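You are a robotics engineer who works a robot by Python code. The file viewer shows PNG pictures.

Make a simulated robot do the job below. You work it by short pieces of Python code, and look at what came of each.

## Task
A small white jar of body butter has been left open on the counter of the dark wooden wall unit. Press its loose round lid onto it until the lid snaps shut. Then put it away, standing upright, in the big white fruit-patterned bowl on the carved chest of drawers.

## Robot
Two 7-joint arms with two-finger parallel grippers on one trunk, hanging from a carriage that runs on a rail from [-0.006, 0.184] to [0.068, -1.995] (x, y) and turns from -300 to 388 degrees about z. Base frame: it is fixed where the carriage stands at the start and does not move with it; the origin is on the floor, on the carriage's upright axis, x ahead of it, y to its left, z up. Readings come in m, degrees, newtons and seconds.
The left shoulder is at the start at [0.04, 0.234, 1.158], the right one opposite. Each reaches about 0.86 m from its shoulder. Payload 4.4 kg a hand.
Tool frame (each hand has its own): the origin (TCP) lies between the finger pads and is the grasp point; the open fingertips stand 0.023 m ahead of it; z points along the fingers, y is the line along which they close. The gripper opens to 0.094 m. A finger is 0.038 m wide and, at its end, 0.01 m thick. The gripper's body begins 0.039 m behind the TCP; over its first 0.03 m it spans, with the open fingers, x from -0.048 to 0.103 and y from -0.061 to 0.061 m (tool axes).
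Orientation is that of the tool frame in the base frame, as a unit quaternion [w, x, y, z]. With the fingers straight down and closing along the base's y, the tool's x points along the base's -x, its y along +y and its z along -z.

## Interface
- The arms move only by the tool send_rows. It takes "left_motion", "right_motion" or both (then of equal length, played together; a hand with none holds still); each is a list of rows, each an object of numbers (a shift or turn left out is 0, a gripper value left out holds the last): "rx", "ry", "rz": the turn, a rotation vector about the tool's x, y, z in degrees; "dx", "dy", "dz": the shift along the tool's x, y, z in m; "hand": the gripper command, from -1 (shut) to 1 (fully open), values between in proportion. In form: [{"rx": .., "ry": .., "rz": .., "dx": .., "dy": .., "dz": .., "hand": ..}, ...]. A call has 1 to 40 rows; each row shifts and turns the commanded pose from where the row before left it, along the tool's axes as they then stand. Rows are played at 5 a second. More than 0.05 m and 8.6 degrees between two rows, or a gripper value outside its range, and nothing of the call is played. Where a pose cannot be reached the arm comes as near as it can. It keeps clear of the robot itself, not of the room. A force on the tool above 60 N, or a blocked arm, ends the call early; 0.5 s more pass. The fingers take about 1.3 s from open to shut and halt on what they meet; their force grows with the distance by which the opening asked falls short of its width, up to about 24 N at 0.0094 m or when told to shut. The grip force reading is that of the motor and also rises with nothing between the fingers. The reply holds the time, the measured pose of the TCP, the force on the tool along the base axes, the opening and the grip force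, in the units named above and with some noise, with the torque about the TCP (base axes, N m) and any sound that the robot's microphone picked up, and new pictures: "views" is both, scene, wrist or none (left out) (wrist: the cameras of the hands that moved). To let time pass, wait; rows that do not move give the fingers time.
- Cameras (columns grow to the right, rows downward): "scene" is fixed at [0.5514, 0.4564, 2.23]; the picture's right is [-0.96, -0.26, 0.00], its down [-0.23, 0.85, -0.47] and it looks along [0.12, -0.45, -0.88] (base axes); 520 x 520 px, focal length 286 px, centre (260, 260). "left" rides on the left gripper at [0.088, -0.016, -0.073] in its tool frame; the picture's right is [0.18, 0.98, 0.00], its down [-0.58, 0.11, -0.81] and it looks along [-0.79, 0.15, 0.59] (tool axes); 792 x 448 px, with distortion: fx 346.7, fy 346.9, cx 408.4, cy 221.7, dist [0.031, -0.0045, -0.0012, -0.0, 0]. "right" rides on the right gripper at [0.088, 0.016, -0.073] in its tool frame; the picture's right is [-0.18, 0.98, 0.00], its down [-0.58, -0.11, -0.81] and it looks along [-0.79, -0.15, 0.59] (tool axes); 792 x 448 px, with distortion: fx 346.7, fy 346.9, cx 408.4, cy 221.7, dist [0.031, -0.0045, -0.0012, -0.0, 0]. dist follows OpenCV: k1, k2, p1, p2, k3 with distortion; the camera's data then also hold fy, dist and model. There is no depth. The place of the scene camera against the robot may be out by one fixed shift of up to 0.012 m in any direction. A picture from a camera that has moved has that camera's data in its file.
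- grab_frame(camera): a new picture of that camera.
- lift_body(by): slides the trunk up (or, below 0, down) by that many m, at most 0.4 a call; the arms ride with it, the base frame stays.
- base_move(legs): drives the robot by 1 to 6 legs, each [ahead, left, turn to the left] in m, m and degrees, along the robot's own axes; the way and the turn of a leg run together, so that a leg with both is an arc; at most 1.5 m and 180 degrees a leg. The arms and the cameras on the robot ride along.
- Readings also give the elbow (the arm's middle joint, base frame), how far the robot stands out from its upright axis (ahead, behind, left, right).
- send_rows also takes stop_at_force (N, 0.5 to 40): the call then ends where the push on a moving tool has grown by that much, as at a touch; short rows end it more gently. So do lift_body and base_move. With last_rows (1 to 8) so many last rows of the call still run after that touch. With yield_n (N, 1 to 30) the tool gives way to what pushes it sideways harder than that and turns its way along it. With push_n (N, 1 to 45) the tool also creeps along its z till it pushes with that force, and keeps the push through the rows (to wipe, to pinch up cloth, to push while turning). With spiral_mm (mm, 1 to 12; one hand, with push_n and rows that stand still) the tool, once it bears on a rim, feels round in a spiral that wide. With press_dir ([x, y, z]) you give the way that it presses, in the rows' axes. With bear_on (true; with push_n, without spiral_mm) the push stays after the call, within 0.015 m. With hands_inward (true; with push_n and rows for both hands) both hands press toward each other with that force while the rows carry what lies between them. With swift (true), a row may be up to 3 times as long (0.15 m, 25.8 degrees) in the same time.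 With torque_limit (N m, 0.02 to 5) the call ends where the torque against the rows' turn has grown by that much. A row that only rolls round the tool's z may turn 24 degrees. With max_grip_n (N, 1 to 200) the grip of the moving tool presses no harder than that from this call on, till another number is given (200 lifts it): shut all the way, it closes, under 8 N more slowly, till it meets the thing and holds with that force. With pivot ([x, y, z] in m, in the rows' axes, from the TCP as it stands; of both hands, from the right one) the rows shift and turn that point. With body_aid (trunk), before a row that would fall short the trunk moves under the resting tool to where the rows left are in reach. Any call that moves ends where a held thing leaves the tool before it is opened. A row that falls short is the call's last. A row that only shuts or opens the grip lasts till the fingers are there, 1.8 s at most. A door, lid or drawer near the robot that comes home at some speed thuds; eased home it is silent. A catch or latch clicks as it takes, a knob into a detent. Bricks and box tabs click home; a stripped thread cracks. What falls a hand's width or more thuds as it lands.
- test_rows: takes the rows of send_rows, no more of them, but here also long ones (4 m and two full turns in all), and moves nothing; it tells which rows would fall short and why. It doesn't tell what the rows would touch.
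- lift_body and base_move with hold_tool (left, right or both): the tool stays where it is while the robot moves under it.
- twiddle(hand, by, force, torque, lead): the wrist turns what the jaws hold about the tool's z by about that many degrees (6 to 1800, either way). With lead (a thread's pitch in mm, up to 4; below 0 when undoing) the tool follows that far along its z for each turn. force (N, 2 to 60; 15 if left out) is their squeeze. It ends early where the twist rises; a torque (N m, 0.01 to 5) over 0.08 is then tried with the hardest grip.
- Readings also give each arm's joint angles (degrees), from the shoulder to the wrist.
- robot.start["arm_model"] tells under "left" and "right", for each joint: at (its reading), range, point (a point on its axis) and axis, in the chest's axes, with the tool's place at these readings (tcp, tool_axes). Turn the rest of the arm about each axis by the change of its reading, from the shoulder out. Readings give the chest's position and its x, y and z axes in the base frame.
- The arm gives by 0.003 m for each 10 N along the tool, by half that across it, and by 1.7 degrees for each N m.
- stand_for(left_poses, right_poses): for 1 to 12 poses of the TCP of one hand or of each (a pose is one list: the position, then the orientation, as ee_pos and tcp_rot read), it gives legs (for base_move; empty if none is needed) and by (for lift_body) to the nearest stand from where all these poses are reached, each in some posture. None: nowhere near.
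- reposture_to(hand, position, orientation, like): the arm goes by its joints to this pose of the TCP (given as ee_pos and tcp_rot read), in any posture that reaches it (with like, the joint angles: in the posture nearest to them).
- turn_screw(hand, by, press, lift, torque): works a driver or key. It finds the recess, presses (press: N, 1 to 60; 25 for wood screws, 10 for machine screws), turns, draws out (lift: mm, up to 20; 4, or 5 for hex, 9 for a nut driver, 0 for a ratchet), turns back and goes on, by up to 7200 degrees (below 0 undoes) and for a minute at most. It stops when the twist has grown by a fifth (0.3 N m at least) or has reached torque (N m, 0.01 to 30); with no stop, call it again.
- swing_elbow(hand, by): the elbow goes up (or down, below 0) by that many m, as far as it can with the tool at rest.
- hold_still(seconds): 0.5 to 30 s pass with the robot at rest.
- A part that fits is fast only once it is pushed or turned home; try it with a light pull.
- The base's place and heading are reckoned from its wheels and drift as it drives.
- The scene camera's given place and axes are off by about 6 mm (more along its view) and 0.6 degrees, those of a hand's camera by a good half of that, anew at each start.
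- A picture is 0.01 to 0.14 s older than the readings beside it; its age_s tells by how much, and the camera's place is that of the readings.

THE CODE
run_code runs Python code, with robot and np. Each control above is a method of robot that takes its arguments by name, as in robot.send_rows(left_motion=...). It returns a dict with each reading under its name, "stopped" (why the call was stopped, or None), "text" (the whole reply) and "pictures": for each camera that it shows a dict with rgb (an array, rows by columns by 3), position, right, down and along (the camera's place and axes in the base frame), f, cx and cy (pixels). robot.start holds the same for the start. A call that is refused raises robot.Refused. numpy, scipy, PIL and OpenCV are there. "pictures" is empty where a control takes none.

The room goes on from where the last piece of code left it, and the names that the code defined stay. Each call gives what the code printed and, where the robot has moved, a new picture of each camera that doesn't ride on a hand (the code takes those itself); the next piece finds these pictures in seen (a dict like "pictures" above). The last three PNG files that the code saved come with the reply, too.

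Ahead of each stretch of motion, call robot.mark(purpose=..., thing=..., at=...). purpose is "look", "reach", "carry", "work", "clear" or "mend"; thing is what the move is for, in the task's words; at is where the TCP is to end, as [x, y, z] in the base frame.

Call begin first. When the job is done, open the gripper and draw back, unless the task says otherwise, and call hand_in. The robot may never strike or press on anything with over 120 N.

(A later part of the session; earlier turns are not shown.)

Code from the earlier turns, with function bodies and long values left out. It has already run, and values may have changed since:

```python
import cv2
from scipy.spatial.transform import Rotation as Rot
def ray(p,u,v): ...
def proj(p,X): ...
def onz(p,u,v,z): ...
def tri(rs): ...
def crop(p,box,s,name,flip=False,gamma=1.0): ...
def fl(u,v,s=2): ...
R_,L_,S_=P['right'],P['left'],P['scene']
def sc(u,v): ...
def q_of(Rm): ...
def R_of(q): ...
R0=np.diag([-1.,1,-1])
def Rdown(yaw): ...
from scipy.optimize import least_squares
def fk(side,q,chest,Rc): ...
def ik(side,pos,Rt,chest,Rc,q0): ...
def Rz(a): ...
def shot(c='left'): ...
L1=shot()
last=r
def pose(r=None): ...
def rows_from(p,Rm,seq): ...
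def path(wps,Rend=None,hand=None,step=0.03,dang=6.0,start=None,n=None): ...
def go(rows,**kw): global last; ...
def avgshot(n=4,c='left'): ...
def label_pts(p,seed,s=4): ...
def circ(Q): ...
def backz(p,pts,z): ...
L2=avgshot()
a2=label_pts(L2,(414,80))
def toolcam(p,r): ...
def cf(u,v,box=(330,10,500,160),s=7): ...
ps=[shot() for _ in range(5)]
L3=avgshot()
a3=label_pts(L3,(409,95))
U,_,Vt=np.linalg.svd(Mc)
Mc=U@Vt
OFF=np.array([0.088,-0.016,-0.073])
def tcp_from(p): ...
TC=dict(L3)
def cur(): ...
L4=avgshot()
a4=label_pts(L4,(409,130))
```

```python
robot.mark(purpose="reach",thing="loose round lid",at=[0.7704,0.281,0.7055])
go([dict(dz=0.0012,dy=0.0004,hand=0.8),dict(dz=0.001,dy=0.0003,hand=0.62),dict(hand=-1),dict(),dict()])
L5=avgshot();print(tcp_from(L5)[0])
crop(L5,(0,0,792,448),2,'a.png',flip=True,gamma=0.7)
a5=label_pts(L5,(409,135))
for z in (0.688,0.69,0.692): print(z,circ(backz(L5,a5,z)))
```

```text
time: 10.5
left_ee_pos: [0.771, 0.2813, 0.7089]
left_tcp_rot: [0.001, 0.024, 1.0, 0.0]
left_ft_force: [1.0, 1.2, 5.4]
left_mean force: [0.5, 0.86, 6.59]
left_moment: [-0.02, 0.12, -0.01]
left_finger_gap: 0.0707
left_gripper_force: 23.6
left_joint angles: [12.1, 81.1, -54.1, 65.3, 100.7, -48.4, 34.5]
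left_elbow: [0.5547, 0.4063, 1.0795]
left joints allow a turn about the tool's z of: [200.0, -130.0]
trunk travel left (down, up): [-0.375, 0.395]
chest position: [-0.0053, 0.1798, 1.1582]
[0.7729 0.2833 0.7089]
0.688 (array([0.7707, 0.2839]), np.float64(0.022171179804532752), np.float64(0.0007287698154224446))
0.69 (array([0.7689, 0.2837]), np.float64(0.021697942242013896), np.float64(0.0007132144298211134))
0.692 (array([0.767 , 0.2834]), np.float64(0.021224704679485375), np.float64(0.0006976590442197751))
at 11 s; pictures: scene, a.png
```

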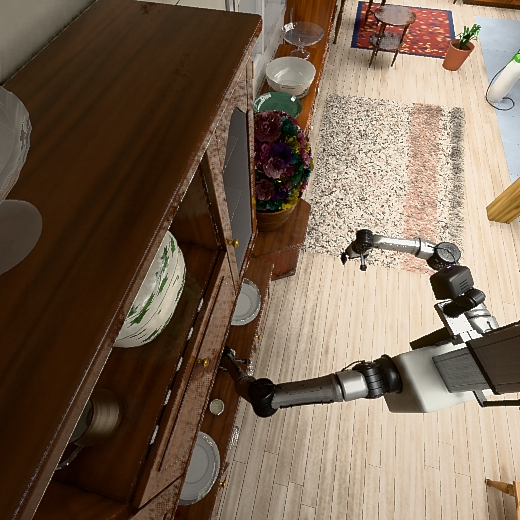

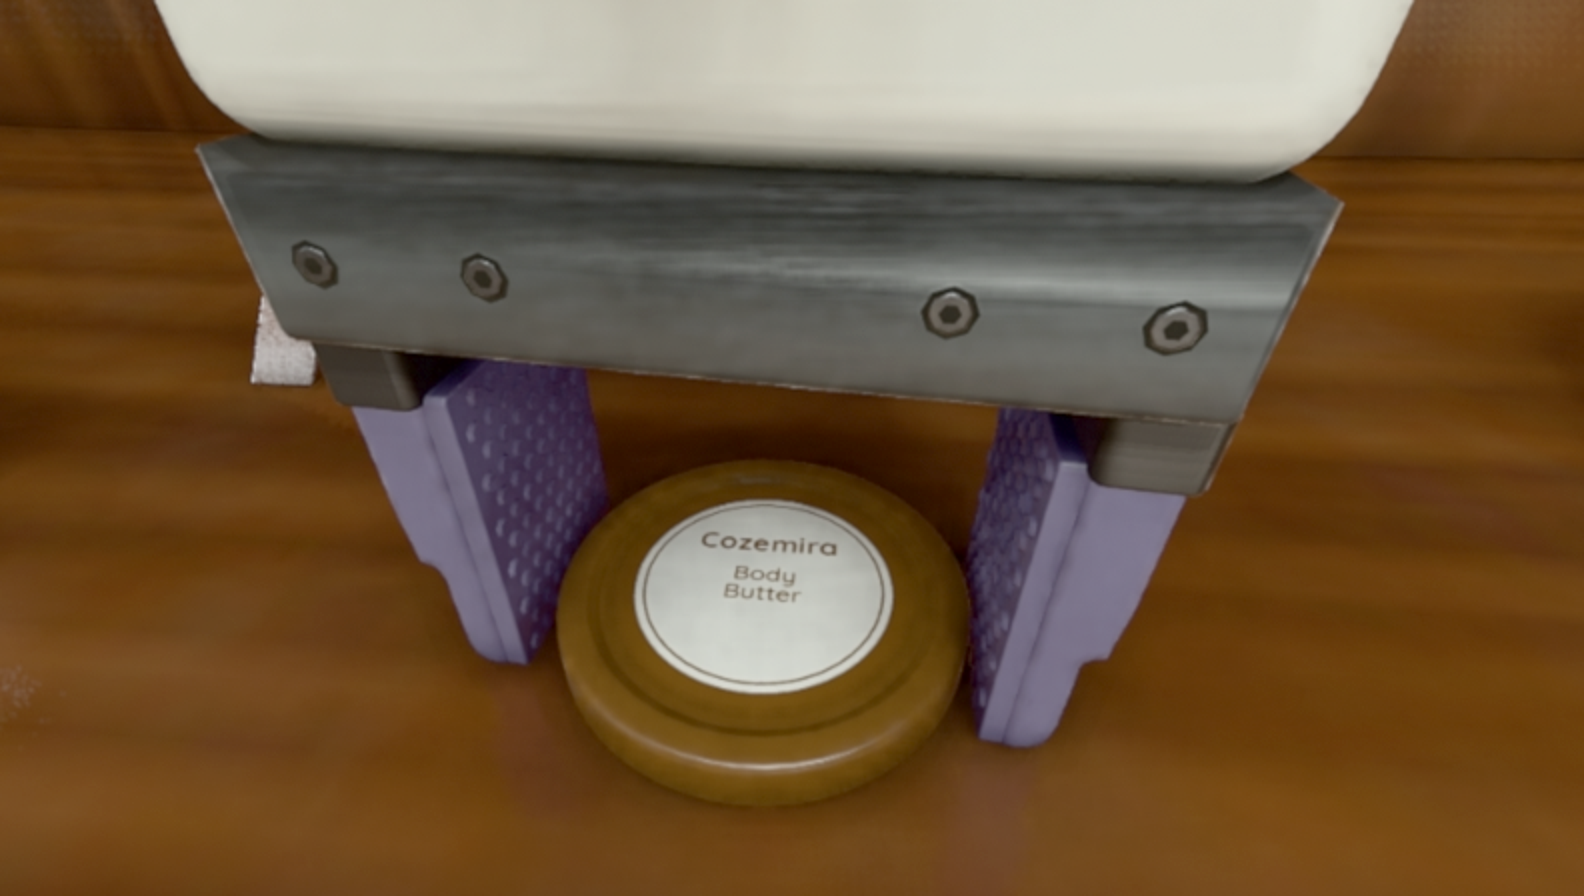

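```python
def cj(u,v): return cf(u,v,(680,40,792,220),6)
rim=[cj(*x) for x in [(5,70),(70,68),(140,80),(200,108),(220,150),(208,205),(165,265),(100,320),(10,378)]]
base=[cj(*x) for x in [(476,520),(460,595),(400,670),(310,750),(200,830),(100,885),(10,932)]]
print('base',circ(backz(L2,base,0.681)))
for z in (0.715,0.72,0.725,0.73,0.735): print(z,circ(backz(L2,rim,z)),onz(S_,216.4,406.6,z))
```

```text
base (array([0.7548, 0.4974]), np.float64(0.032402755878387084), np.float64(0.00033530724636660503))
0.715 (array([0.7667, 0.5223]), np.float64(0.03584740641062197), np.float64(0.0003064620216148411)) [0.7562 0.4874 0.715 ]
0.72 (array([0.7628, 0.5133]), np.float64(0.0346001062571283), np.float64(0.000295798764077929)) [0.7555 0.4873 0.72  ]
0.725 (array([0.7589, 0.5043]), np.float64(0.033352806103673076), np.float64(0.0002851355065408043)) [0.7548 0.4872 0.725 ]
0.73 (array([0.755 , 0.4954]), np.float64(0.03210550595020415), np.float64(0.0002744722490037501)) [0.7542 0.4871 0.73  ]
0.735 (array([0.7511, 0.4864]), np.float64(0.03085820579673561), np.float64(0.0002638089914667051)) [0.7535 0.487  0.735 ]
at 11 s; pictures: none, as the robot has not moved
```

```python
robot.mark(purpose="carry",thing="loose round lid",at=[0.759,0.495,0.757])
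st=(np.array([0.7712,0.2815,0.7066]),Rdown(-2.7))
go(path([[0.770,0.287,0.735],[0.766,0.325,0.768],[0.762,0.38,0.778]],Rdown(-2.7),start=st,step=0.022))
L6=avgshot();print(tcp_from(L6)[0],Rot.from_matrix(tcp_from(L6)[1]@R0.T).as_rotvec(degrees=True))
crop(L6,(0,0,792,448),2,'a.png',flip=True,gamma=0.7)
```

```text
time: 12.7
left_ee_pos: [0.7601, 0.3799, 0.7757]
left_tcp_rot: [0.001, 0.024, 1.0, 0.0]
left_ft_force: [-0.4, 0.6, -0.8]
left_moment: [0.01, -0.01, -0.02]
left_finger_gap: 0.0707
left_gripper_force: 24.0
left_joint angles: [5.3, 98.1, -65.6, 73.9, 127.2, -38.0, 17.9]
left_elbow: [0.5487, 0.4336, 1.1797]
left joints allow a turn about the tool's z of: [190.0, -170.0]
trunk travel left (down, up): [-0.375, 0.395]
chest position: [-0.0064, 0.1787, 1.157]
[0.7607 0.3793 0.7766] [-0.0796 -0.0608 -2.6778]
at 13 s; pictures: scene, a.png
```

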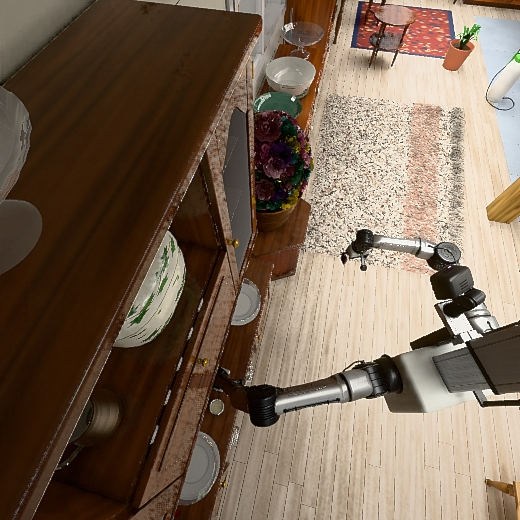

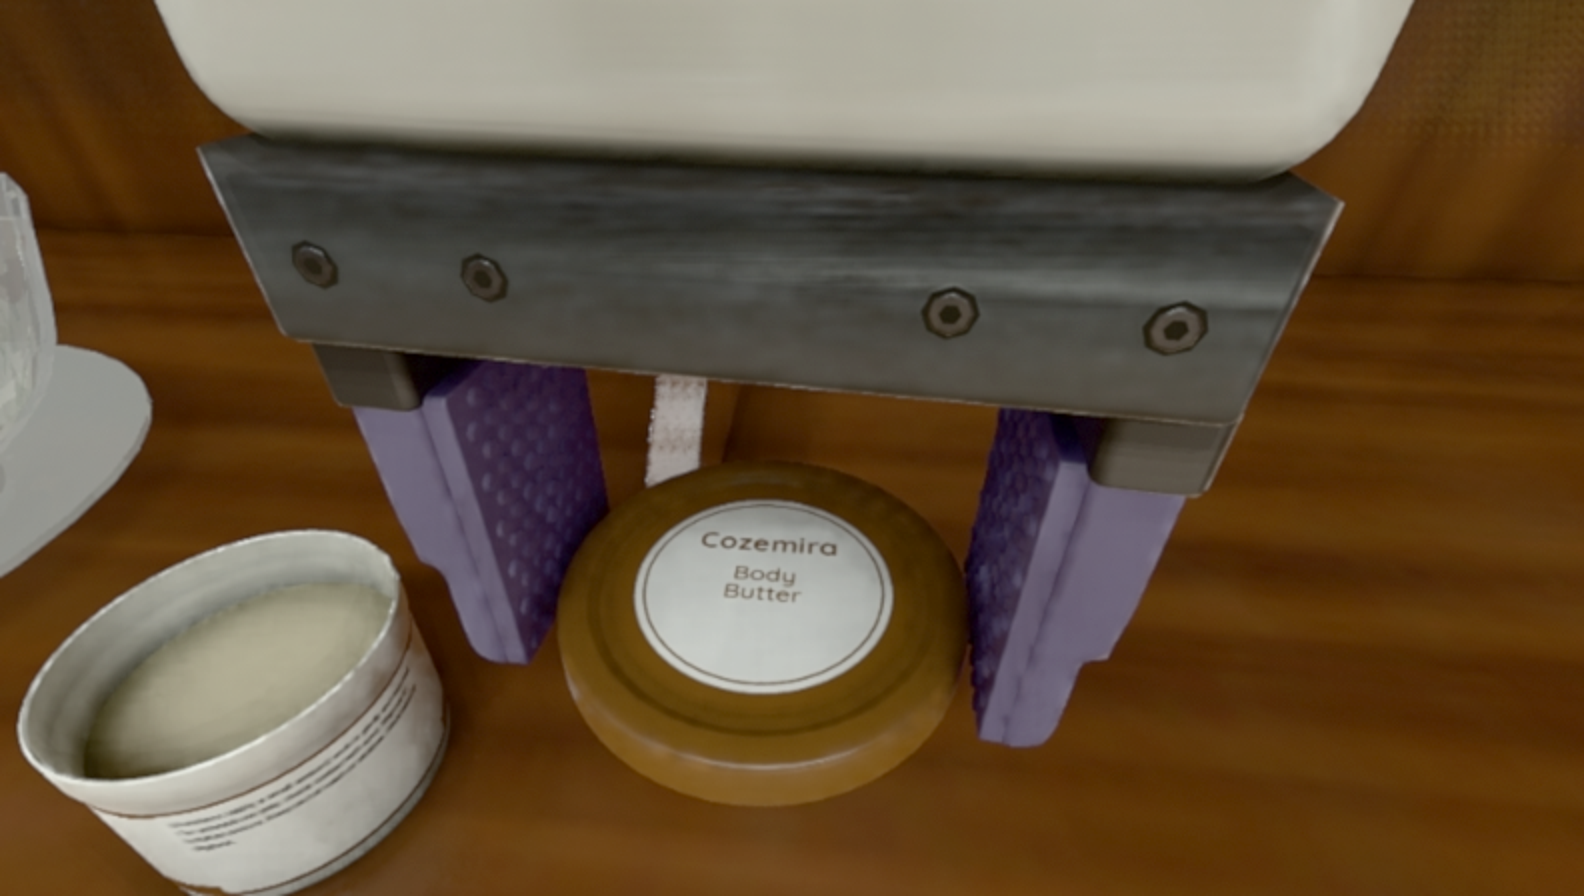

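```python
BJ=(555,0,792,200)
crop(L6,BJ,6,'a.png',flip=True,gamma=0.8)
crop(L6,(295,30,530,230),6,'b.png',flip=True,gamma=0.6)
def edge_refine(p,pts,ch=2,w=3.0,sign=None):
    # move each point along its normal to the strongest edge
    from scipy.ndimage import map_coordinates,gaussian_filter
    im=gaussian_filter(p['rgb'][:,:,ch].astype(float),0.5);out=[]
    for (u,v),n in pts:
        t=np.linspace(-w,w,61);pr=map_coordinates(im,[v+t*n[1],u+t*n[0]],order=3,mode='nearest')
        g=np.gradient(pr);g=np.abs(g) if sign is None else g*sign
        k=np.argmax(g);out.append((u+t[k]*n[0],v+t[k]*n[1]))
    return np.array(out)
def circ_pts(p,c,r,z,angs):
    X=lambda rr:np.array([[c[0]+rr*np.cos(a),c[1]+rr*np.sin(a),z] for a in np.radians(angs)])
    a=proj(p,X(r));T=proj(p,np.array([[c[0]+r*np.cos(t+.01),c[1]+r*np.sin(t+.01),z] for t in np.radians(angs)]))-a
    n=np.c_[T[:,1],-T[:,0]];n/=np.linalg.norm(n,axis=1)[:,None]
    n*=np.sign(((proj(p,X(r*1.02))-a)*n).sum(1))[:,None]
    return list(zip(a,n))
rim6=[fl(*x) for x in [(310,529),(250,538),(190,558),(120,595),(60,648),(20,720),(35,765),(80,785),(150,784),(230,757),(310,708),(370,648),(399,590),(380,548)]]
base6=[fl(*x) for x in [(449,730),(430,783),(390,832),(340,870),(300,890)]]
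for z in (0.72,0.725,0.73,0.735): print(z,circ(backz(L6,rim6,z)))
```

```text
0.72 (array([0.7599, 0.504 ]), np.float64(0.03495853863620023), np.float64(0.00039061725516188387))
0.725 (array([0.7566, 0.4987]), np.float64(0.03360878810970383), np.float64(0.00037553550785832075))
0.73 (array([0.7532, 0.4935]), np.float64(0.03225903758320719), np.float64(0.0003604537605547807))
0.735 (array([0.7498, 0.4882]), np.float64(0.030909287056710717), np.float64(0.0003453720132512308))
at 13 s; pictures: a.png, b.png
```

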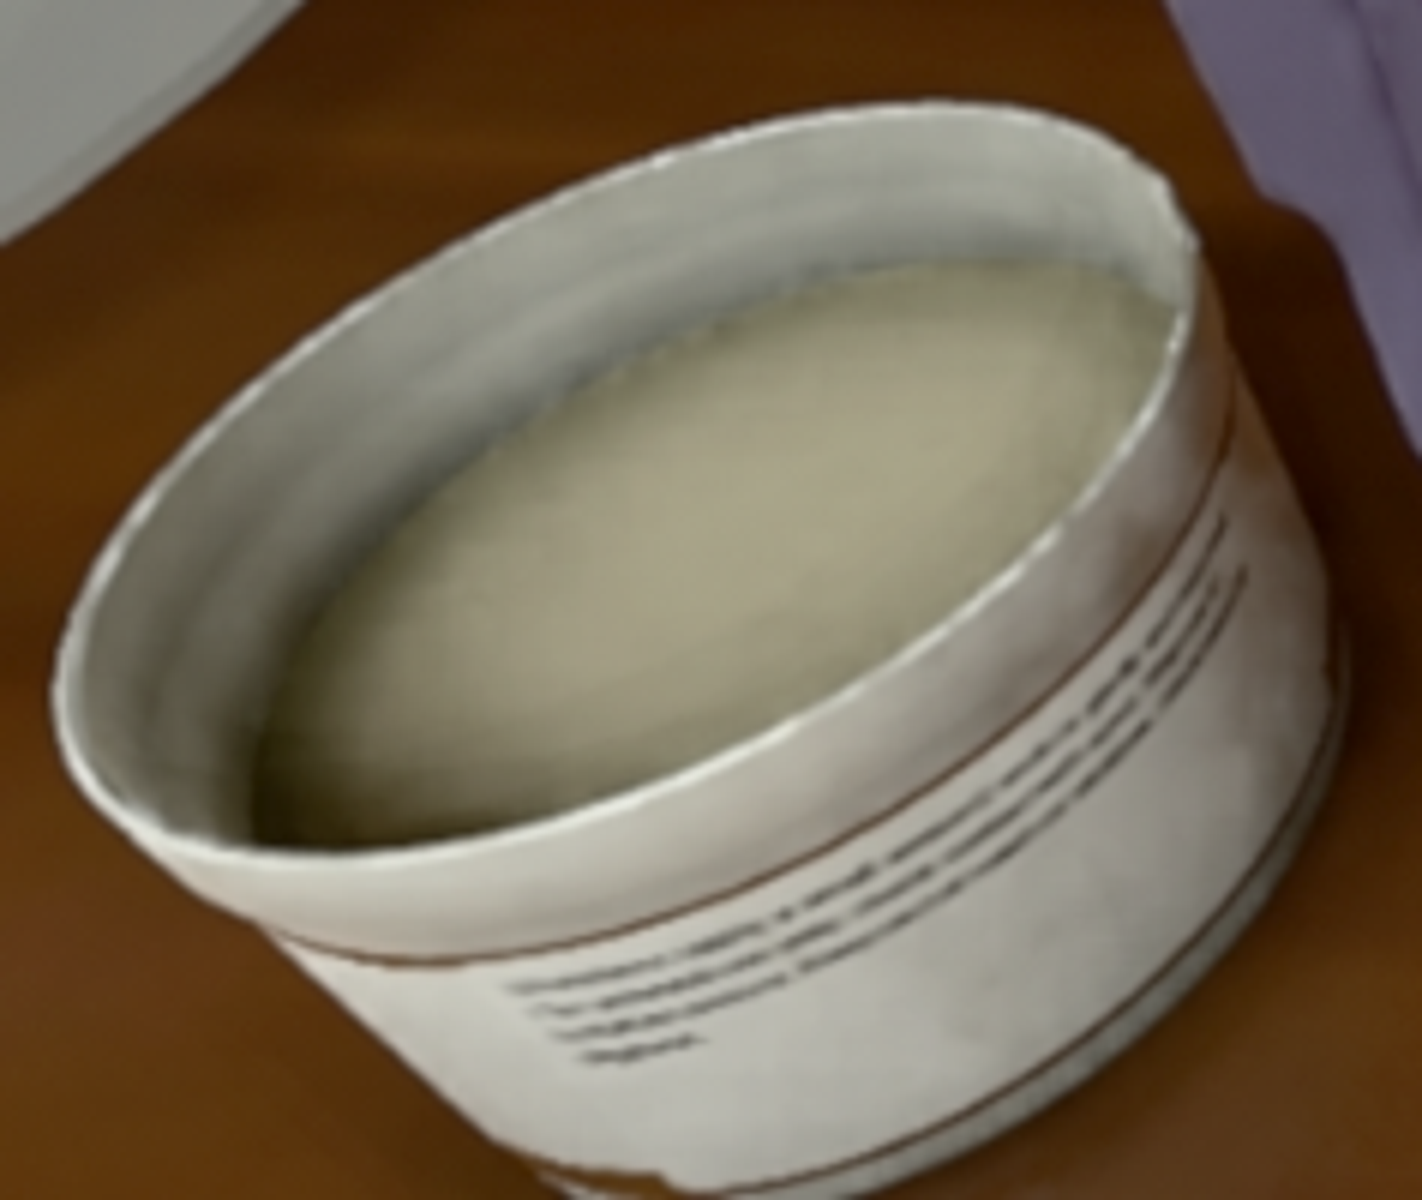

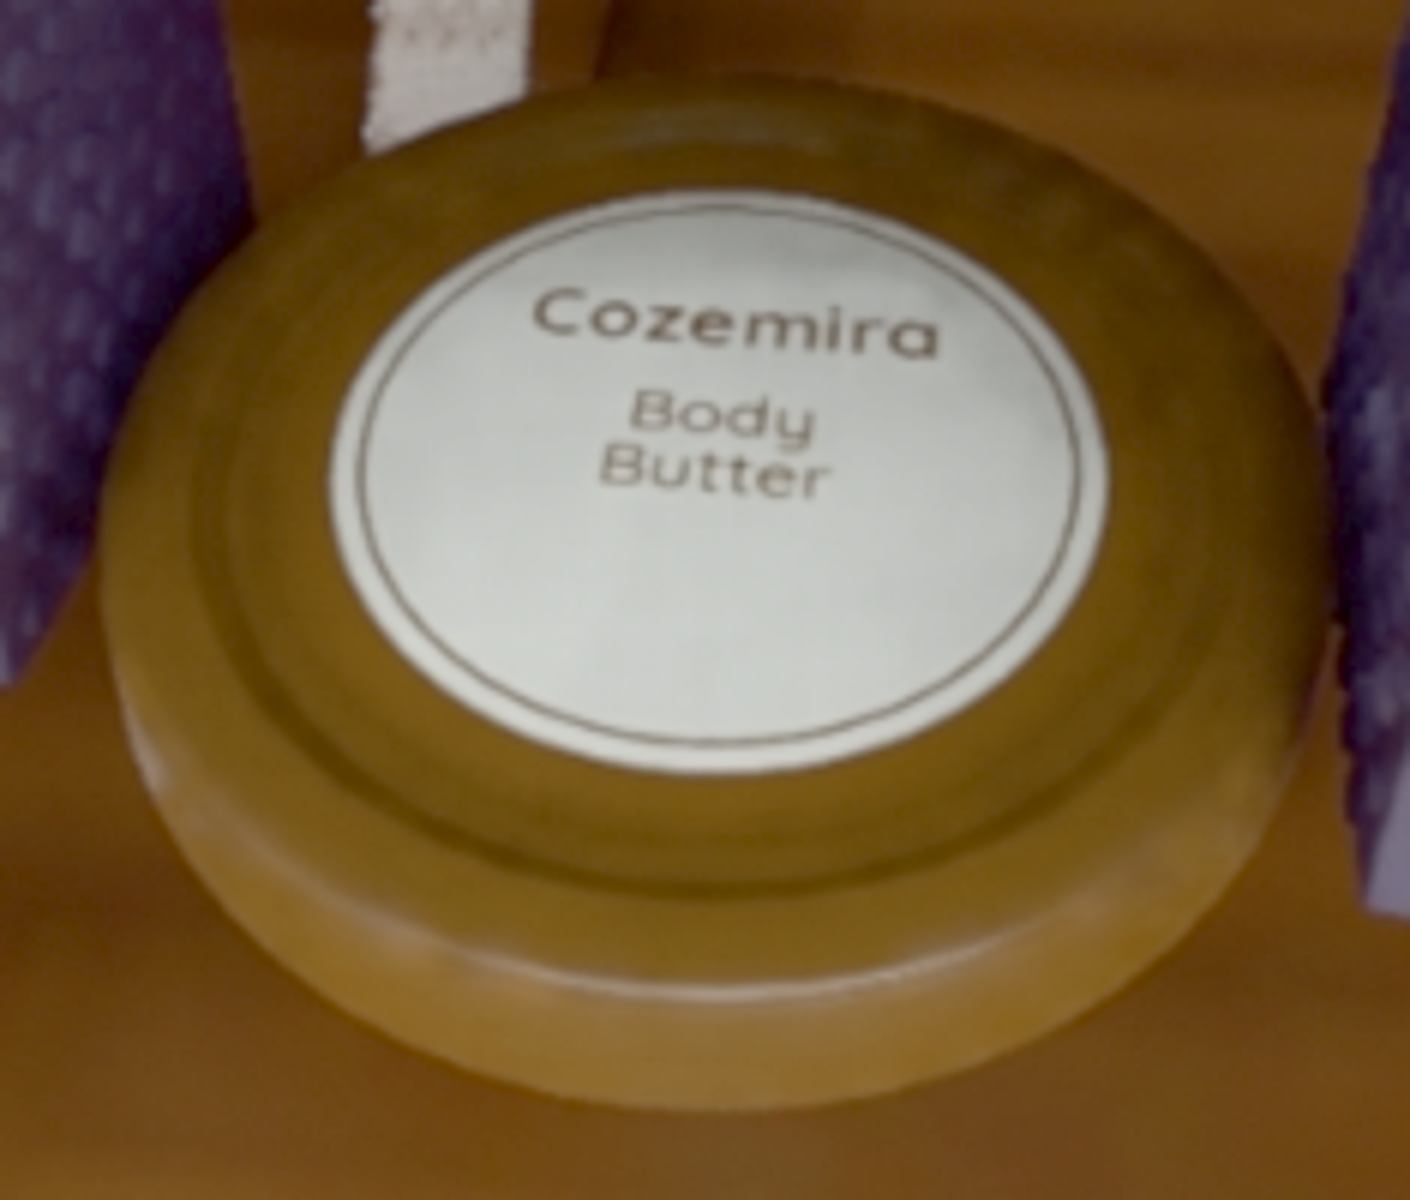

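```python
def c6(u,v): return cf(u,v,BJ,6)
rim6=[c6(*x) for x in [(940,103),(800,120),(660,160),(500,228),(350,310),(230,405),(120,545),(65,660),(62,715),(95,785),(170,838),(300,857),(450,846),(620,800),(790,728),(940,628),(1048,540),(1140,420),(1185,310),(1190,245),(1155,183),(1070,123)]]
up6=[c6(*x) for x in [(330,952),(420,963),(520,955),(640,927),(760,883),(880,818),(1000,732),(1100,637),(1180,532),(1222,450)]]
lo6=[c6(*x) for x in [(770,1186),(860,1163),(960,1118),(1060,1056),(1160,975),(1240,885),(1300,790),(1330,720)]]
ba6=[c6(*x) for x in [(880,1187),(980,1142),(1080,1078),(1180,995),(1265,898),(1320,805),(1348,710)]]
def res_c(p,pts,c,r,z): return (np.linalg.norm(backz(p,pts,z)-c,axis=1)-r)*1000
for z in (0.681,):
    print('base',circ(backz(L6,ba6,z)))
for z in (0.684,0.686,0.688): print('lo',z,circ(backz(L6,lo6,z)))
for z in (0.716,0.72,0.724): print('up',z,circ(backz(L6,up6,z)))
for z in (0.727,0.729,0.731): print('rim',z,circ(backz(L6,rim6,z)),circ(backz(L2,rim,z)))
def cl(u,v): return cf(u,v,(295,30,530,230),6)
lb6=[cl(*x) for x in [(160,800),(225,912),(330,1003),(460,1068),(600,1102),(730,1110),(870,1092),(1000,1050),(1120,975),(1215,880),(1285,770)]]
lt6=[cl(*x) for x in [(130,385),(200,275),(370,160),(530,95),(730,70),(920,97),(1090,168),(1220,268),(1310,390)]]
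a6=label_pts(L6,(410,135))
for z in (0.017,0.018,0.019,0.02): print('label',z,circ(backz(TC,a6,z)))
for z in (0.026,0.027,0.028,0.029): print('lid bottom',z,circ(backz(TC,lb6,z)))
for z in (0.018,0.02): print('lid top',z,circ(backz(TC,lt6,z)))
def tiltfit(p,pts,r):
    rs=[ray(p,*uv) for uv in pts]
    def f(x):
        n=np.array([x[3],x[4],1.]);n/=np.linalg.norm(n)
        return [ (np.linalg.norm(o+d*((x[:3]-o)@n)/(d@n)-x[:3])-r)*1000 for o,d in rs]
    c,_,_=circ(backz(p,pts,0.02));s=least_squares(f,[c[0],c[1],0.02,0,0]);return s.x[:3],np.degrees(s.x[3:]),np.std(s.fun)
print('held',tiltfit(TC,a6,0.0221));print('on counter',tiltfit(TC,a4,0.0221),tiltfit(TC,a3,0.0221))
```

```text
base (array([0.7534, 0.4941]), np.float64(0.03206189130749609), np.float64(6.618778156694743e-05))
lo 0.684 (array([0.7538, 0.4948]), np.float64(0.03220975593368851), np.float64(8.236143761948724e-05))
lo 0.686 (array([0.7529, 0.4932]), np.float64(0.03182051417013804), np.float64(8.136613323737341e-05))
lo 0.688 (array([0.7519, 0.4917]), np.float64(0.03143127240655878), np.float64(8.037082885531075e-05))
up 0.716 (array([0.7546, 0.496 ]), np.float64(0.032498480389486946), np.float64(0.00016254667647538435))
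up 0.72 (array([0.7521, 0.4922]), np.float64(0.031524743149349506), np.float64(0.0001576763640716368))
up 0.724 (array([0.7497, 0.4883]), np.float64(0.03055100590923821), np.float64(0.00015280605166783132))
rim 0.727 (array([0.7552, 0.4964]), np.float64(0.032591971521116106), np.float64(0.0002931582042286533)) (array([0.7574, 0.5007]), np.float64(0.03285388604226107), np.float64(0.0002808702035261125))
rim 0.729 (array([0.7538, 0.4943]), np.float64(0.03205985770035201), np.float64(0.0002883719478330655)) (array([0.7558, 0.4972]), np.float64(0.03235496598088957), np.float64(0.00027660490051122495))
rim 0.731 (array([0.7524, 0.4922]), np.float64(0.031527743879603075), np.float64(0.0002835856914375339)) (array([0.7543, 0.4936]), np.float64(0.03185604591953044), np.float64(0.0002723395974962569))
label 0.017 (array([ 0.006 , -0.0001]), np.float64(0.02110461208956929), np.float64(0.0007167537086237235))
label 0.018 (array([0.0051, 0.0001]), np.float64(0.021339107779453397), np.float64(0.0007247176387195425))
label 0.019 (array([0.0042, 0.0003]), np.float64(0.021573603469337496), np.float64(0.0007326815688153613))
label 0.02 (array([0.0033, 0.0005]), np.float64(0.021808099159221606), np.float64(0.0007406454989111804))
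lid bottom 0.026 (array([0.0042, 0.0005]), np.float64(0.03518275989853574), np.float64(0.00012766168330130822))
lid bottom 0.027 (array([0.0034, 0.0007]), np.float64(0.03553814131165229), np.float64(0.00012895119525384652))
lid bottom 0.028 (array([0.0026, 0.0008]), np.float64(0.03589352272476879), np.float64(0.00013024070720638566))
lid bottom 0.029 (array([0.0017, 0.001 ]), np.float64(0.03624890413788535), np.float64(0.00013153021915892675))
lid top 0.018 (array([0.0045, 0.0002]), np.float64(0.035788196462964786), np.float64(0.0002682616902227907))
lid top 0.02 (array([0.0027, 0.0005]), np.float64(0.036574750231381584), np.float64(0.00027415755154636503))
held (array([0.0023, 0.0007, 0.0212]), array([-0.053 , -0.1901]), np.float64(0.7496570381908735))
on counter (array([0.0045, 0.0009, 0.0173]), array([ 0.8664, -0.3311]), np.float64(0.047529207473389436)) (array([ 0.0058, -0.0006,  0.038 ]), array([ 0.519 , -0.4424]), np.float64(0.043488543054559965))
at 13 s; pictures: none, as the robot has not moved
```

```python
def label_pts2(p,seed,s=4):
    b=p['rgb'][:,:,2].astype(np.float32)
    B=cv2.resize(b,None,fx=s,fy=s,interpolation=cv2.INTER_CUBIC)
    u,v=seed; hi=np.percentile(b[v-6:v+6,u-6:u+6],80)
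    m=(B>0.33*hi).astype(np.uint8)
    cs,_=cv2.findContours(m,cv2.RETR_LIST,cv2.CHAIN_APPROX_NONE)
    cs=[c for c in cs if cv2.pointPolygonTest(c,(u*s,v*s),False)>0]
    c=max(cs,key=cv2.contourArea)[:,0].astype(float);c=((c+0.5)/s-0.5)
    m0=c.mean(0);c=c[::8];T=np.roll(c,-3,0)-np.roll(c,3,0);n=np.c_[T[:,1],-T[:,0]];n/=np.linalg.norm(n,axis=1)[:,None]
    n*=np.sign(((c-m0)*n).sum(1))[:,None]
    return edge_refine(p,list(zip(c,n)),w=1.2,sign=-1)
for nm,p,sd in [('L4',L4,(409,130)),('L5',L5,(409,135)),('L6',L6,(409,135))]:
    print(nm,tiltfit(TC,label_pts2(p,sd),0.0221))
robot.mark(purpose="carry",thing="loose round lid",at=[0.7576,0.4935,0.7635])
t6,Rt6=tcp_from(L6)
go(path([t6+[-0.002,0.07,-0.003],t6+[-0.0031,0.1142,-0.013]],Rdown(-2.7),start=(t6,Rdown(-2.7)),step=0.02))
L7=avgshot();print(tcp_from(L7)[0],Rot.from_matrix(tcp_from(L7)[1]@R0.T).as_rotvec(degrees=True))
crop(L7,(0,0,792,448),2,'a.png',flip=True,gamma=0.7)
B7=(285,0,540,230);crop(L7,B7,6,'b.png',flip=True,gamma=0.7)
```

```text
L4 (array([0.0049, 0.0008, 0.0167]), array([ 0.6316, -0.2802]), np.float64(0.025643578816134358))
L5 (array([ 0.0056, -0.0001,  0.0166]), array([ 0.3359, -0.1575]), np.float64(0.02754817126415713))
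L6 (array([ 0.0056, -0.0001,  0.0167]), array([ 0.3588, -0.1588]), np.float64(0.02767452247044452))
time: 14.7
left_ee_pos: [0.7567, 0.4936, 0.7631]
left_tcp_rot: [0.001, 0.023, 1.0, 0.0]
left_ft_force: [-0.3, -0.8, 0.0]
left_moment: [0.0, -0.04, -0.04]
left_finger_gap: 0.0707
left_gripper_force: 23.9
left_joint angles: [9.7, 96.4, -86.6, 62.1, 157.7, -36.4, -13.3]
left_elbow: [0.5456, 0.443, 1.1692]
left joints allow a turn about the tool's z of: [160.0, -180.0]
trunk travel left (down, up): [-0.375, 0.395]
chest position: [-0.0064, 0.1787, 1.157]
[0.7573 0.4938 0.762 ] [-0.0342 -0.0725 -2.7424]
at 15 s; pictures: scene, a.png, b.png
```

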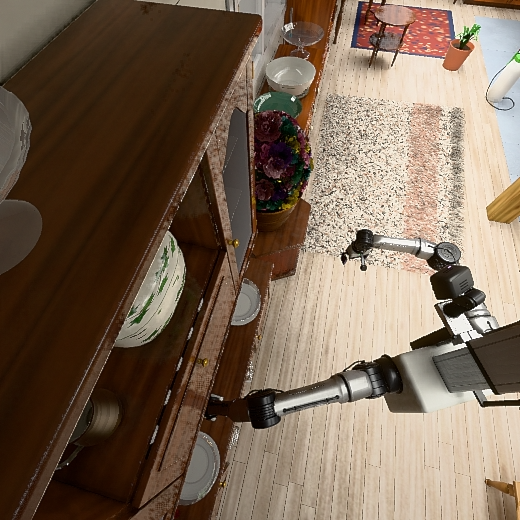

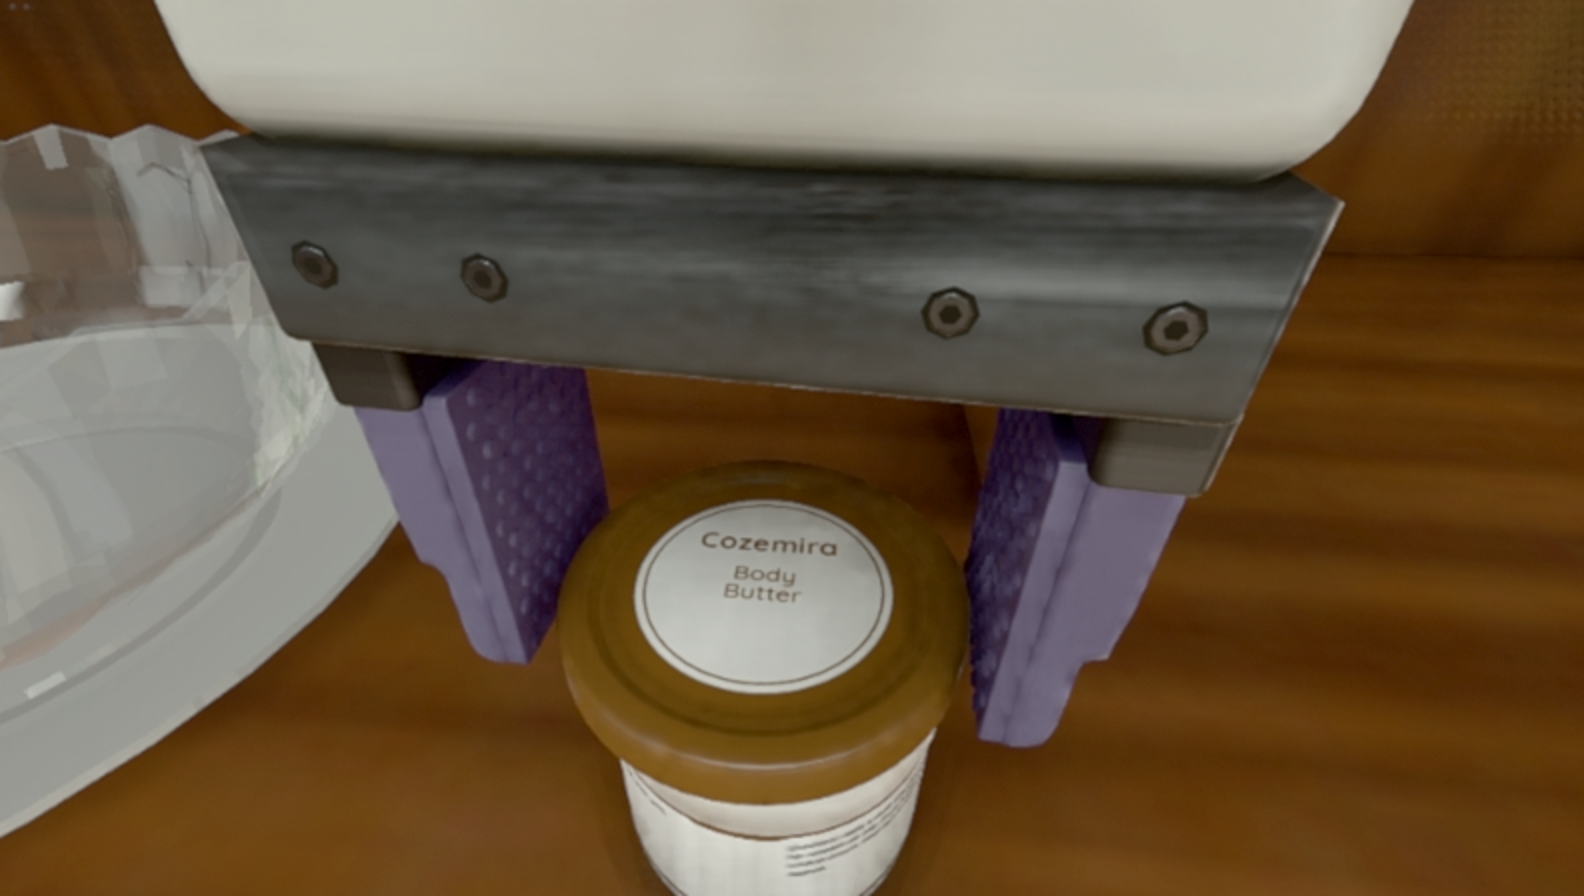

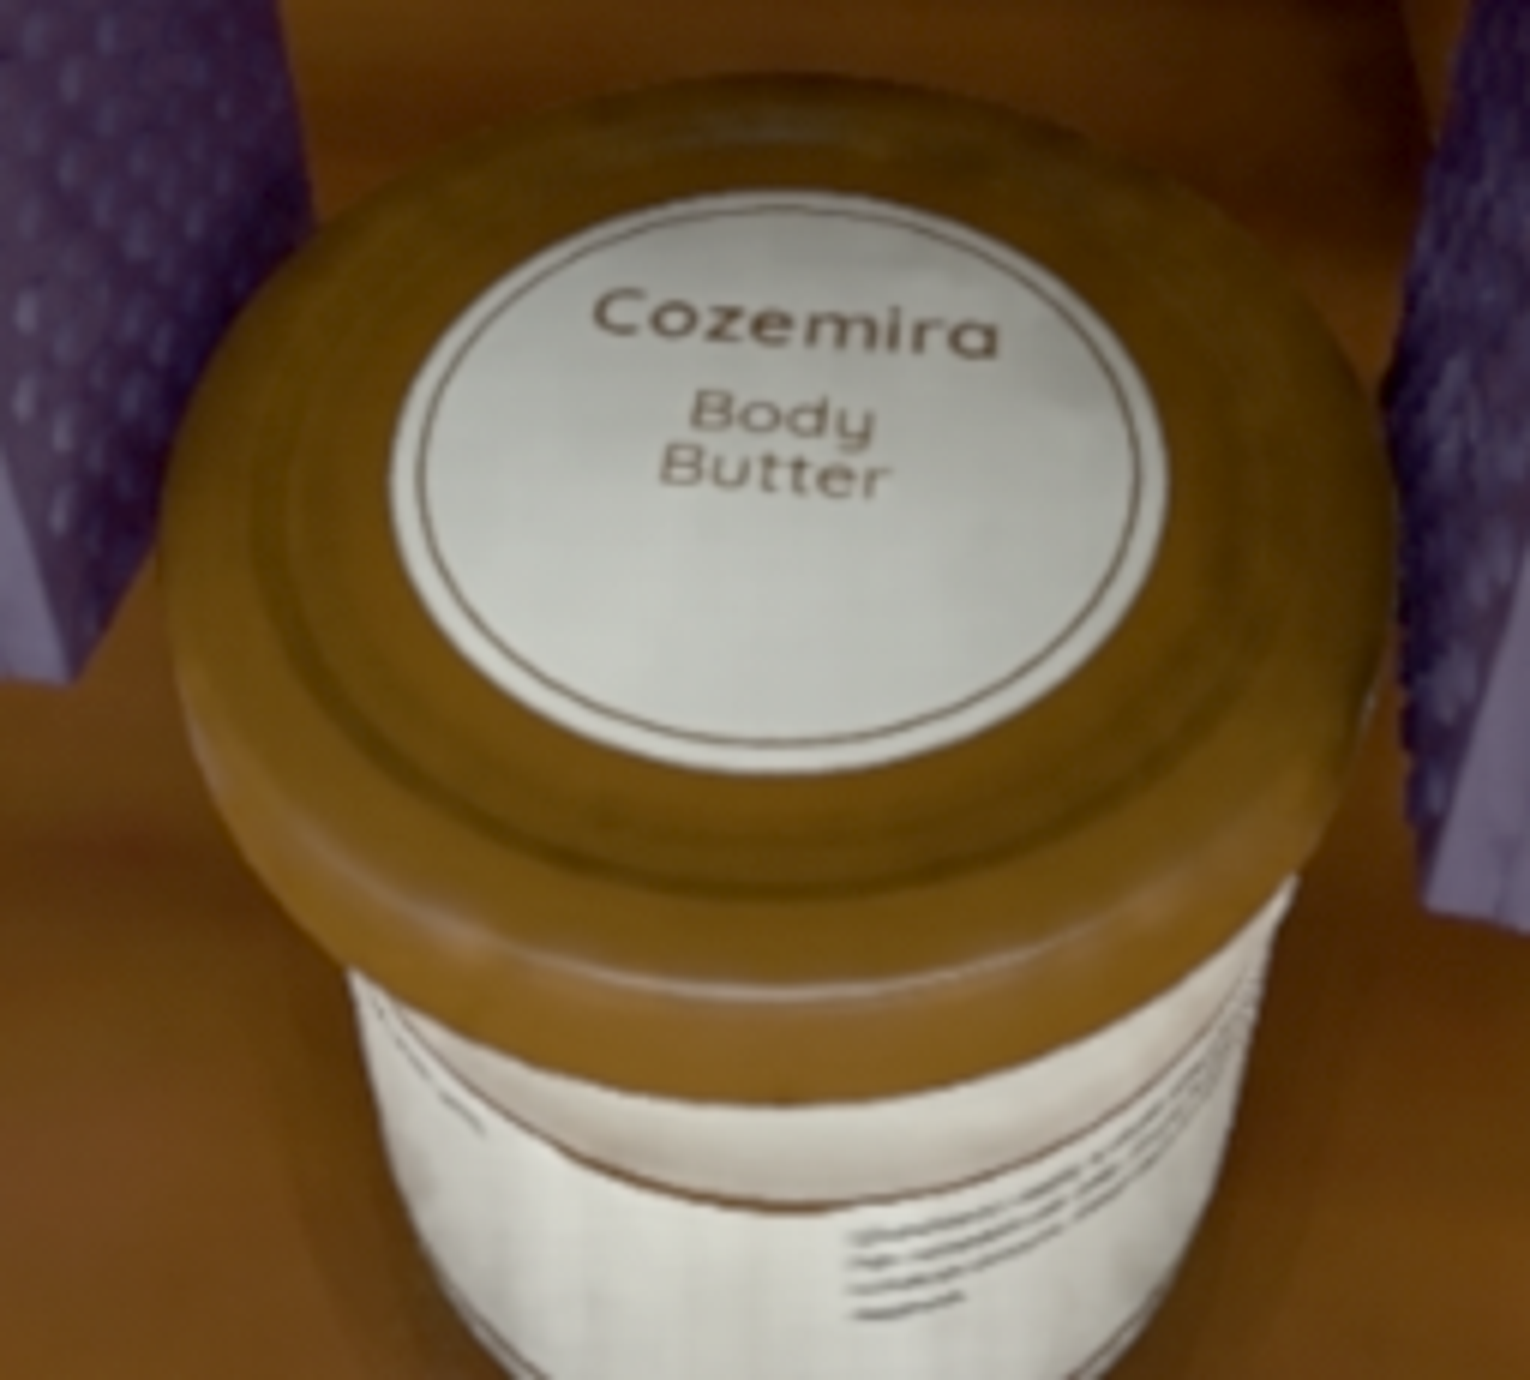

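```python
def c7(u,v): return cf(u,v,B7,6)
up7=[c7(*x) for x in [(400,1015),(450,1072),(520,1130),(600,1175),(700,1203),(800,1210),(900,1198),(1000,1168),(1100,1115),(1180,1048),(1245,970)]]
lo7=[c7(*x) for x in [(455,1295),(500,1343),(540,1373),(1085,1372),(1130,1330),(1165,1283)]]
silL=[c7(*x) for x in [(350,975),(368,1060),(390,1160)]];silR=[c7(*x) for x in [(1272,940),(1250,1040),(1226,1140)]]
lb7=[c7(*x) for x in [(185,720),(245,860),(345,965),(450,1035),(560,1080),(680,1102),(790,1106),(900,1096),(1020,1060),(1130,1005),(1220,945),(1295,870),(1350,770)]]
ph=np.radians(0)
for zb in (0.025,0.0265,0.028):
  for tl in (0,1):
    T=dict(TC)
    if tl:  # level the camera by the lid's plane
        n=np.array([np.radians(0.45),np.radians(-0.2),1]);n/=np.linalg.norm(n);Rr=Rot.align_vectors([[0,0,1]],[n])[0].as_matrix()
        for k in('right','down','along'):T[k]=Rr@TC[k]
    cL,rL,_=circ(backz(T,lb7,zb))
    z6=zb+0.7762-0.7087;z7=zb+0.7626-0.7087
    def f6(x):
        c=x[:2]
        return np.r_[res_c(T,ba6,c,x[2],z6),res_c(T,rim6,c,x[3],z6-x[4]),res_c(T,up6,c,x[2],z6-x[5]),res_c(T,lo6,c,x[2],z6-x[6])]
    s=least_squares(f6,[0.01,0.11,0.032,0.032,0.048,0.037,0.004]).x
    def f7(c):
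        out=[res_c(T,up7,c,s[2],z7-s[5]),res_c(T,lo7,c,s[2],z7-s[6])]
        for uv in silL+silR:
            o,d=ray(T,*uv);d2=d[:2]/np.linalg.norm(d[:2]);w=c-o[:2]
            out.append([(abs(d2[0]*w[1]-d2[1]*w[0])-s[2])*1000])
        return np.concatenate(out)
    k=least_squares(f7,[0.004,0.0])
    print(zb,tl,'lid',cL,round(rL,4),'jar dims',s[2:],'jar',k.x,'offset mm',(k.x-cL)*1000,'rms',np.std(k.fun).round(2),'gap',round(z7-s[4]-zb,4))
print(k.fun)
print(robot.test_rows(left_motion=[dict(dz=0.015),dict(dz=0.02)])['text'])
```

```text
0.025 0 lid [0.0042 0.0004] 0.0356 jar dims [0.0314 0.0314 0.0475 0.0363 0.0038] jar [ 0.0044 -0.0016] offset mm [ 0.2141 -2.0444] rms 0.24 gap 0.0064
0.025 1 lid [0.0031 0.0008] 0.0357 jar dims [0.0316 0.0318 0.0477 0.0363 0.0038] jar [ 0.0029 -0.0011] offset mm [-0.1155 -1.9188] rms 0.2 gap 0.0062
0.0265 0 lid [0.0029 0.0007] 0.0361 jar dims [0.0317 0.0317 0.048  0.0367 0.0039] jar [ 0.0036 -0.0015] offset mm [ 0.6957 -2.1588] rms 0.24 gap 0.0059
0.0265 1 lid [0.0018 0.0011] 0.0362 jar dims [0.0319 0.0321 0.0481 0.0366 0.0039] jar [ 0.0021 -0.0009] offset mm [ 0.369  -2.0342] rms 0.21 gap 0.0058
0.028 0 lid [0.0016 0.0009] 0.0366 jar dims [0.032  0.032  0.0484 0.037  0.0039] jar [ 0.0028 -0.0013] offset mm [ 1.1773 -2.2733] rms 0.25 gap 0.0055
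0.028 1 lid [0.0005 0.0014] 0.0368 jar dims [0.0322 0.0324 0.0486 0.0369 0.0039] jar [ 0.0013 -0.0008] offset mm [ 0.8535 -2.1496] rms 0.21 gap 0.0053
[-0.1408 -0.0608  0.141   0.3556  0.2874  0.112  -0.1278 -0.3055 -0.4239
 -0.4329 -0.1032  0.1299 -0.0202 -0.2392  0.1663  0.2145  0.1327  0.0011
  0.0223 -0.0106  0.1516  0.2062  0.1303]
every row is in reach
at 15 s; pictures: scene
```

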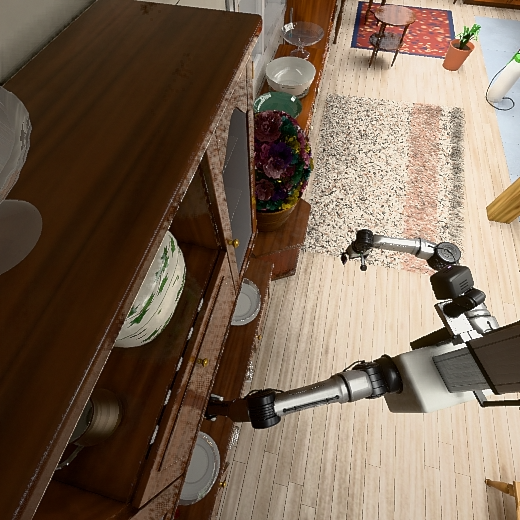

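```python
robot.mark(purpose="carry",thing="loose round lid",at=[0.757,0.4917,0.751])
go([dict(dx=0.0002,dy=-0.0013,dz=0.0012),dict(dy=-0.0007,dz=0.0015)]+[dict(dz=0.002)]*7,stop_at_force=5)
L8=avgshot();print(tcp_from(L8)[0],Rot.from_matrix(tcp_from(L8)[1]@R0.T).as_rotvec(degrees=True))
print(tiltfit(TC,label_pts2(L8,(409,135)),0.0221))
crop(L8,B7,6,'b.png',flip=True,gamma=0.7)
```

```text
time: 17.1
left_ee_pos: [0.7587, 0.4917, 0.7528]
left_tcp_rot: [0.001, 0.023, 1.0, 0.0]
left_ft_force: [-1.3, 0.3, 1.6]
left_moment: [-0.02, -0.02, -0.01]
left_finger_gap: 0.0707
left_gripper_force: 24.1
left_joint angles: [9.7, 94.7, -86.5, 60.4, 157.6, -36.4, -13.3]
left_elbow: [0.5479, 0.439, 1.1561]
left joints allow a turn about the tool's z of: [160.0, -190.0]
trunk travel left (down, up): [-0.375, 0.395]
chest position: [-0.0063, 0.1787, 1.1569]
heard: snap
stopped in row 9 (left hand): the force on the tool changed by as much as was asked; the commanded pose now lies on the row's line, as far along as the tool got
[0.7588 0.4931 0.7514] [-0.0882 -0.062  -2.6575]
(array([ 0.0056, -0.0001,  0.0166]), array([ 0.5262, -0.1345]), np.float64(0.030731289115808656))
at 17 s; pictures: scene, b.png
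```

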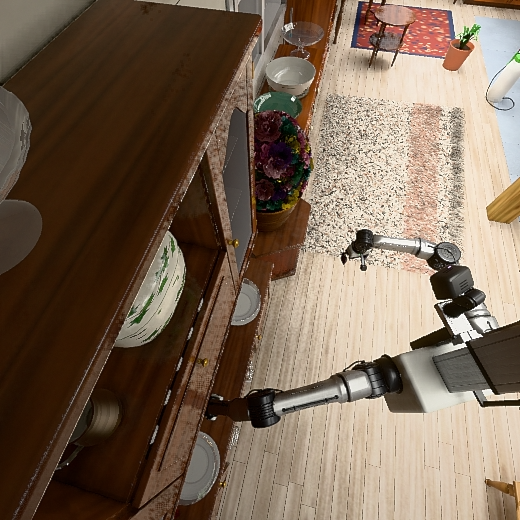

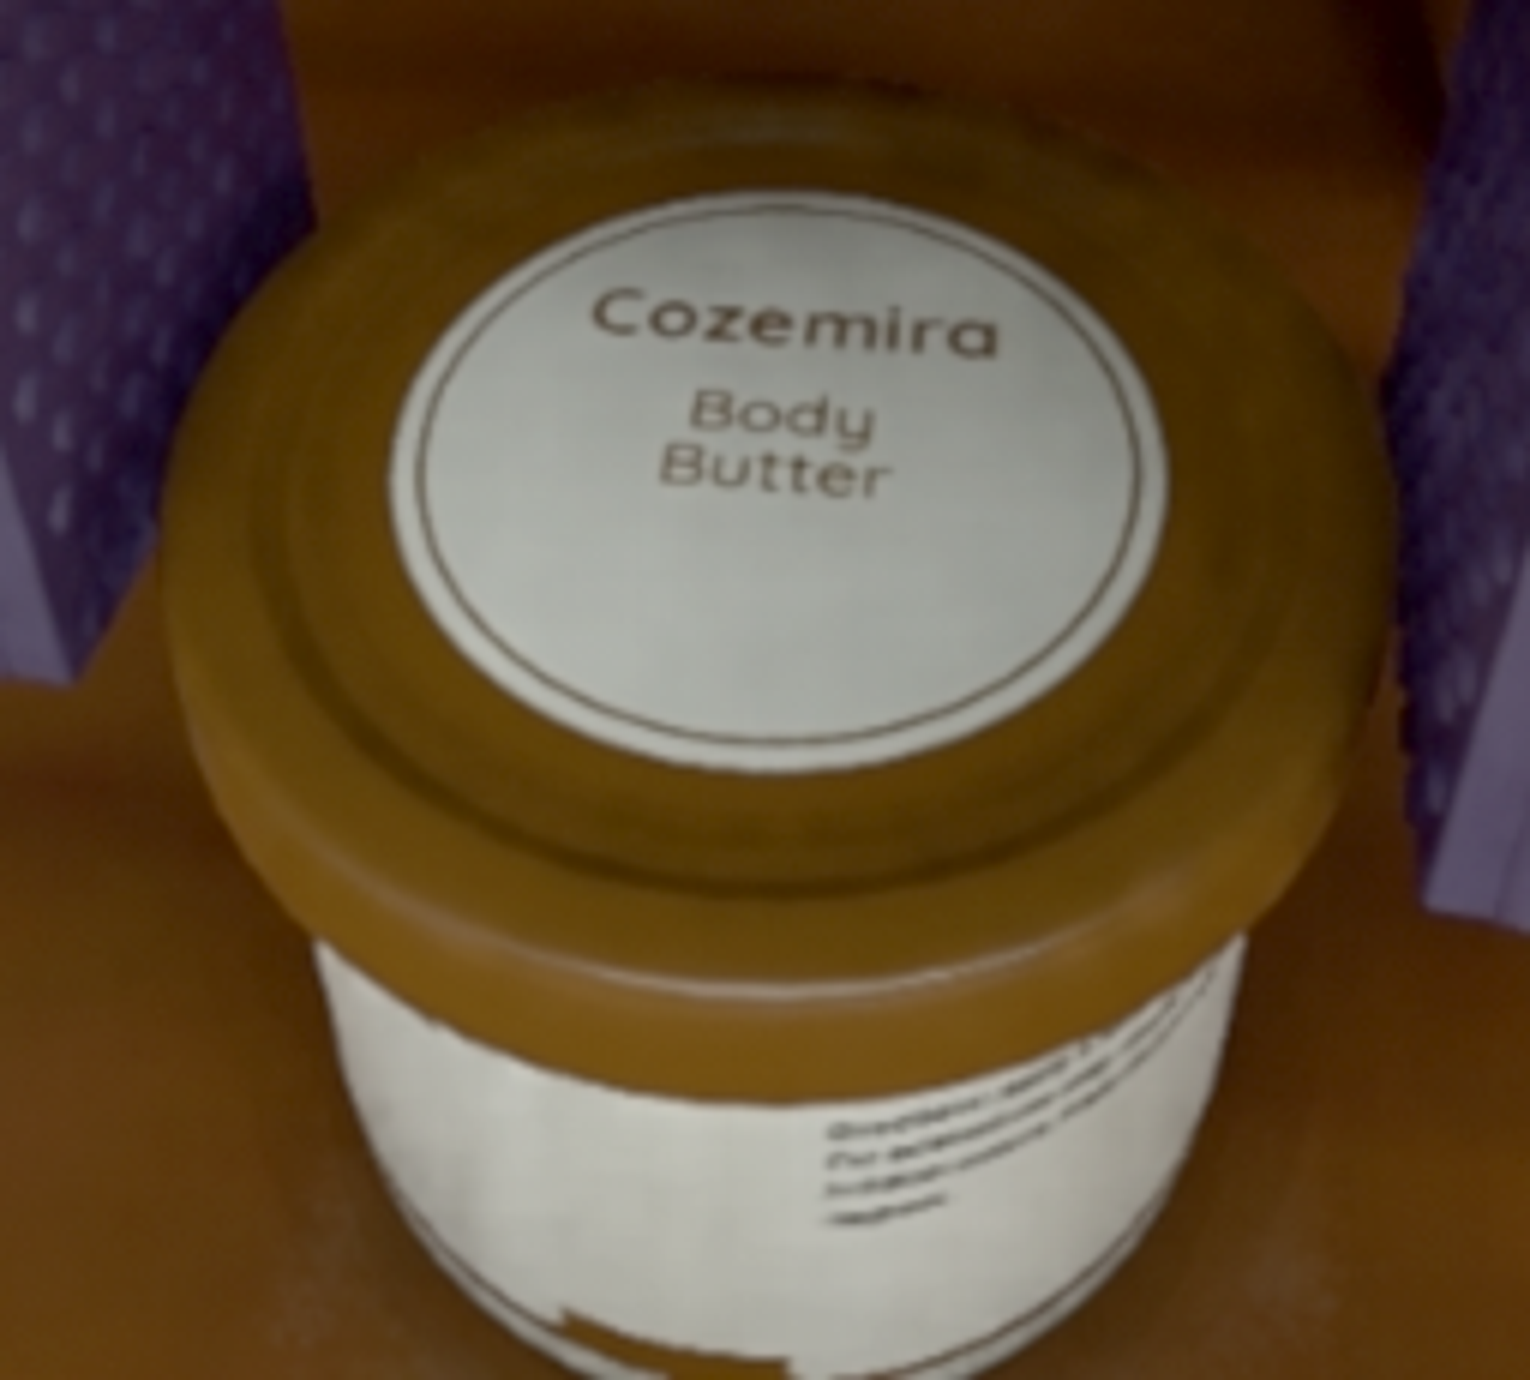

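```python
robot.mark(purpose="work",thing="lid on the jar of body butter",at=[0.758,0.492,0.751])
go([dict()]*5,push_n=18)
L9=avgshot();print(tcp_from(L9)[0],Rot.from_matrix(tcp_from(L9)[1]@R0.T).as_rotvec(degrees=True))
print(tiltfit(TC,label_pts2(L9,(409,135)),0.0221))
crop(L9,B7,6,'b.png',flip=True,gamma=0.7)
```

```text
time: 18.3
left_ee_pos: [0.7595, 0.493, 0.7517]
left_tcp_rot: [0.001, 0.022, 1.0, -0.001]
left_ft_force: [-3.9, -2.7, 18.9]
left_mean force: [-4.08, -2.21, 15.36]
left_moment: [-0.09, 0.08, 0.02]
left_finger_gap: 0.0707
left_gripper_force: 23.3
left_joint angles: [9.7, 94.5, -86.6, 59.9, 158.0, -36.6, -13.6]
left_elbow: [0.5454, 0.4418, 1.1583]
left joints allow a turn about the tool's z of: [160.0, -180.0]
trunk travel left (down, up): [-0.375, 0.395]
chest position: [-0.0062, 0.1799, 1.1572]
[0.7604 0.4937 0.751 ] [-0.1446 -0.0713 -2.6359]
(array([ 0.0056, -0.0001,  0.0166]), array([ 0.5289, -0.1358]), np.float64(0.03184905553363433))
at 18 s; pictures: scene, b.png
```

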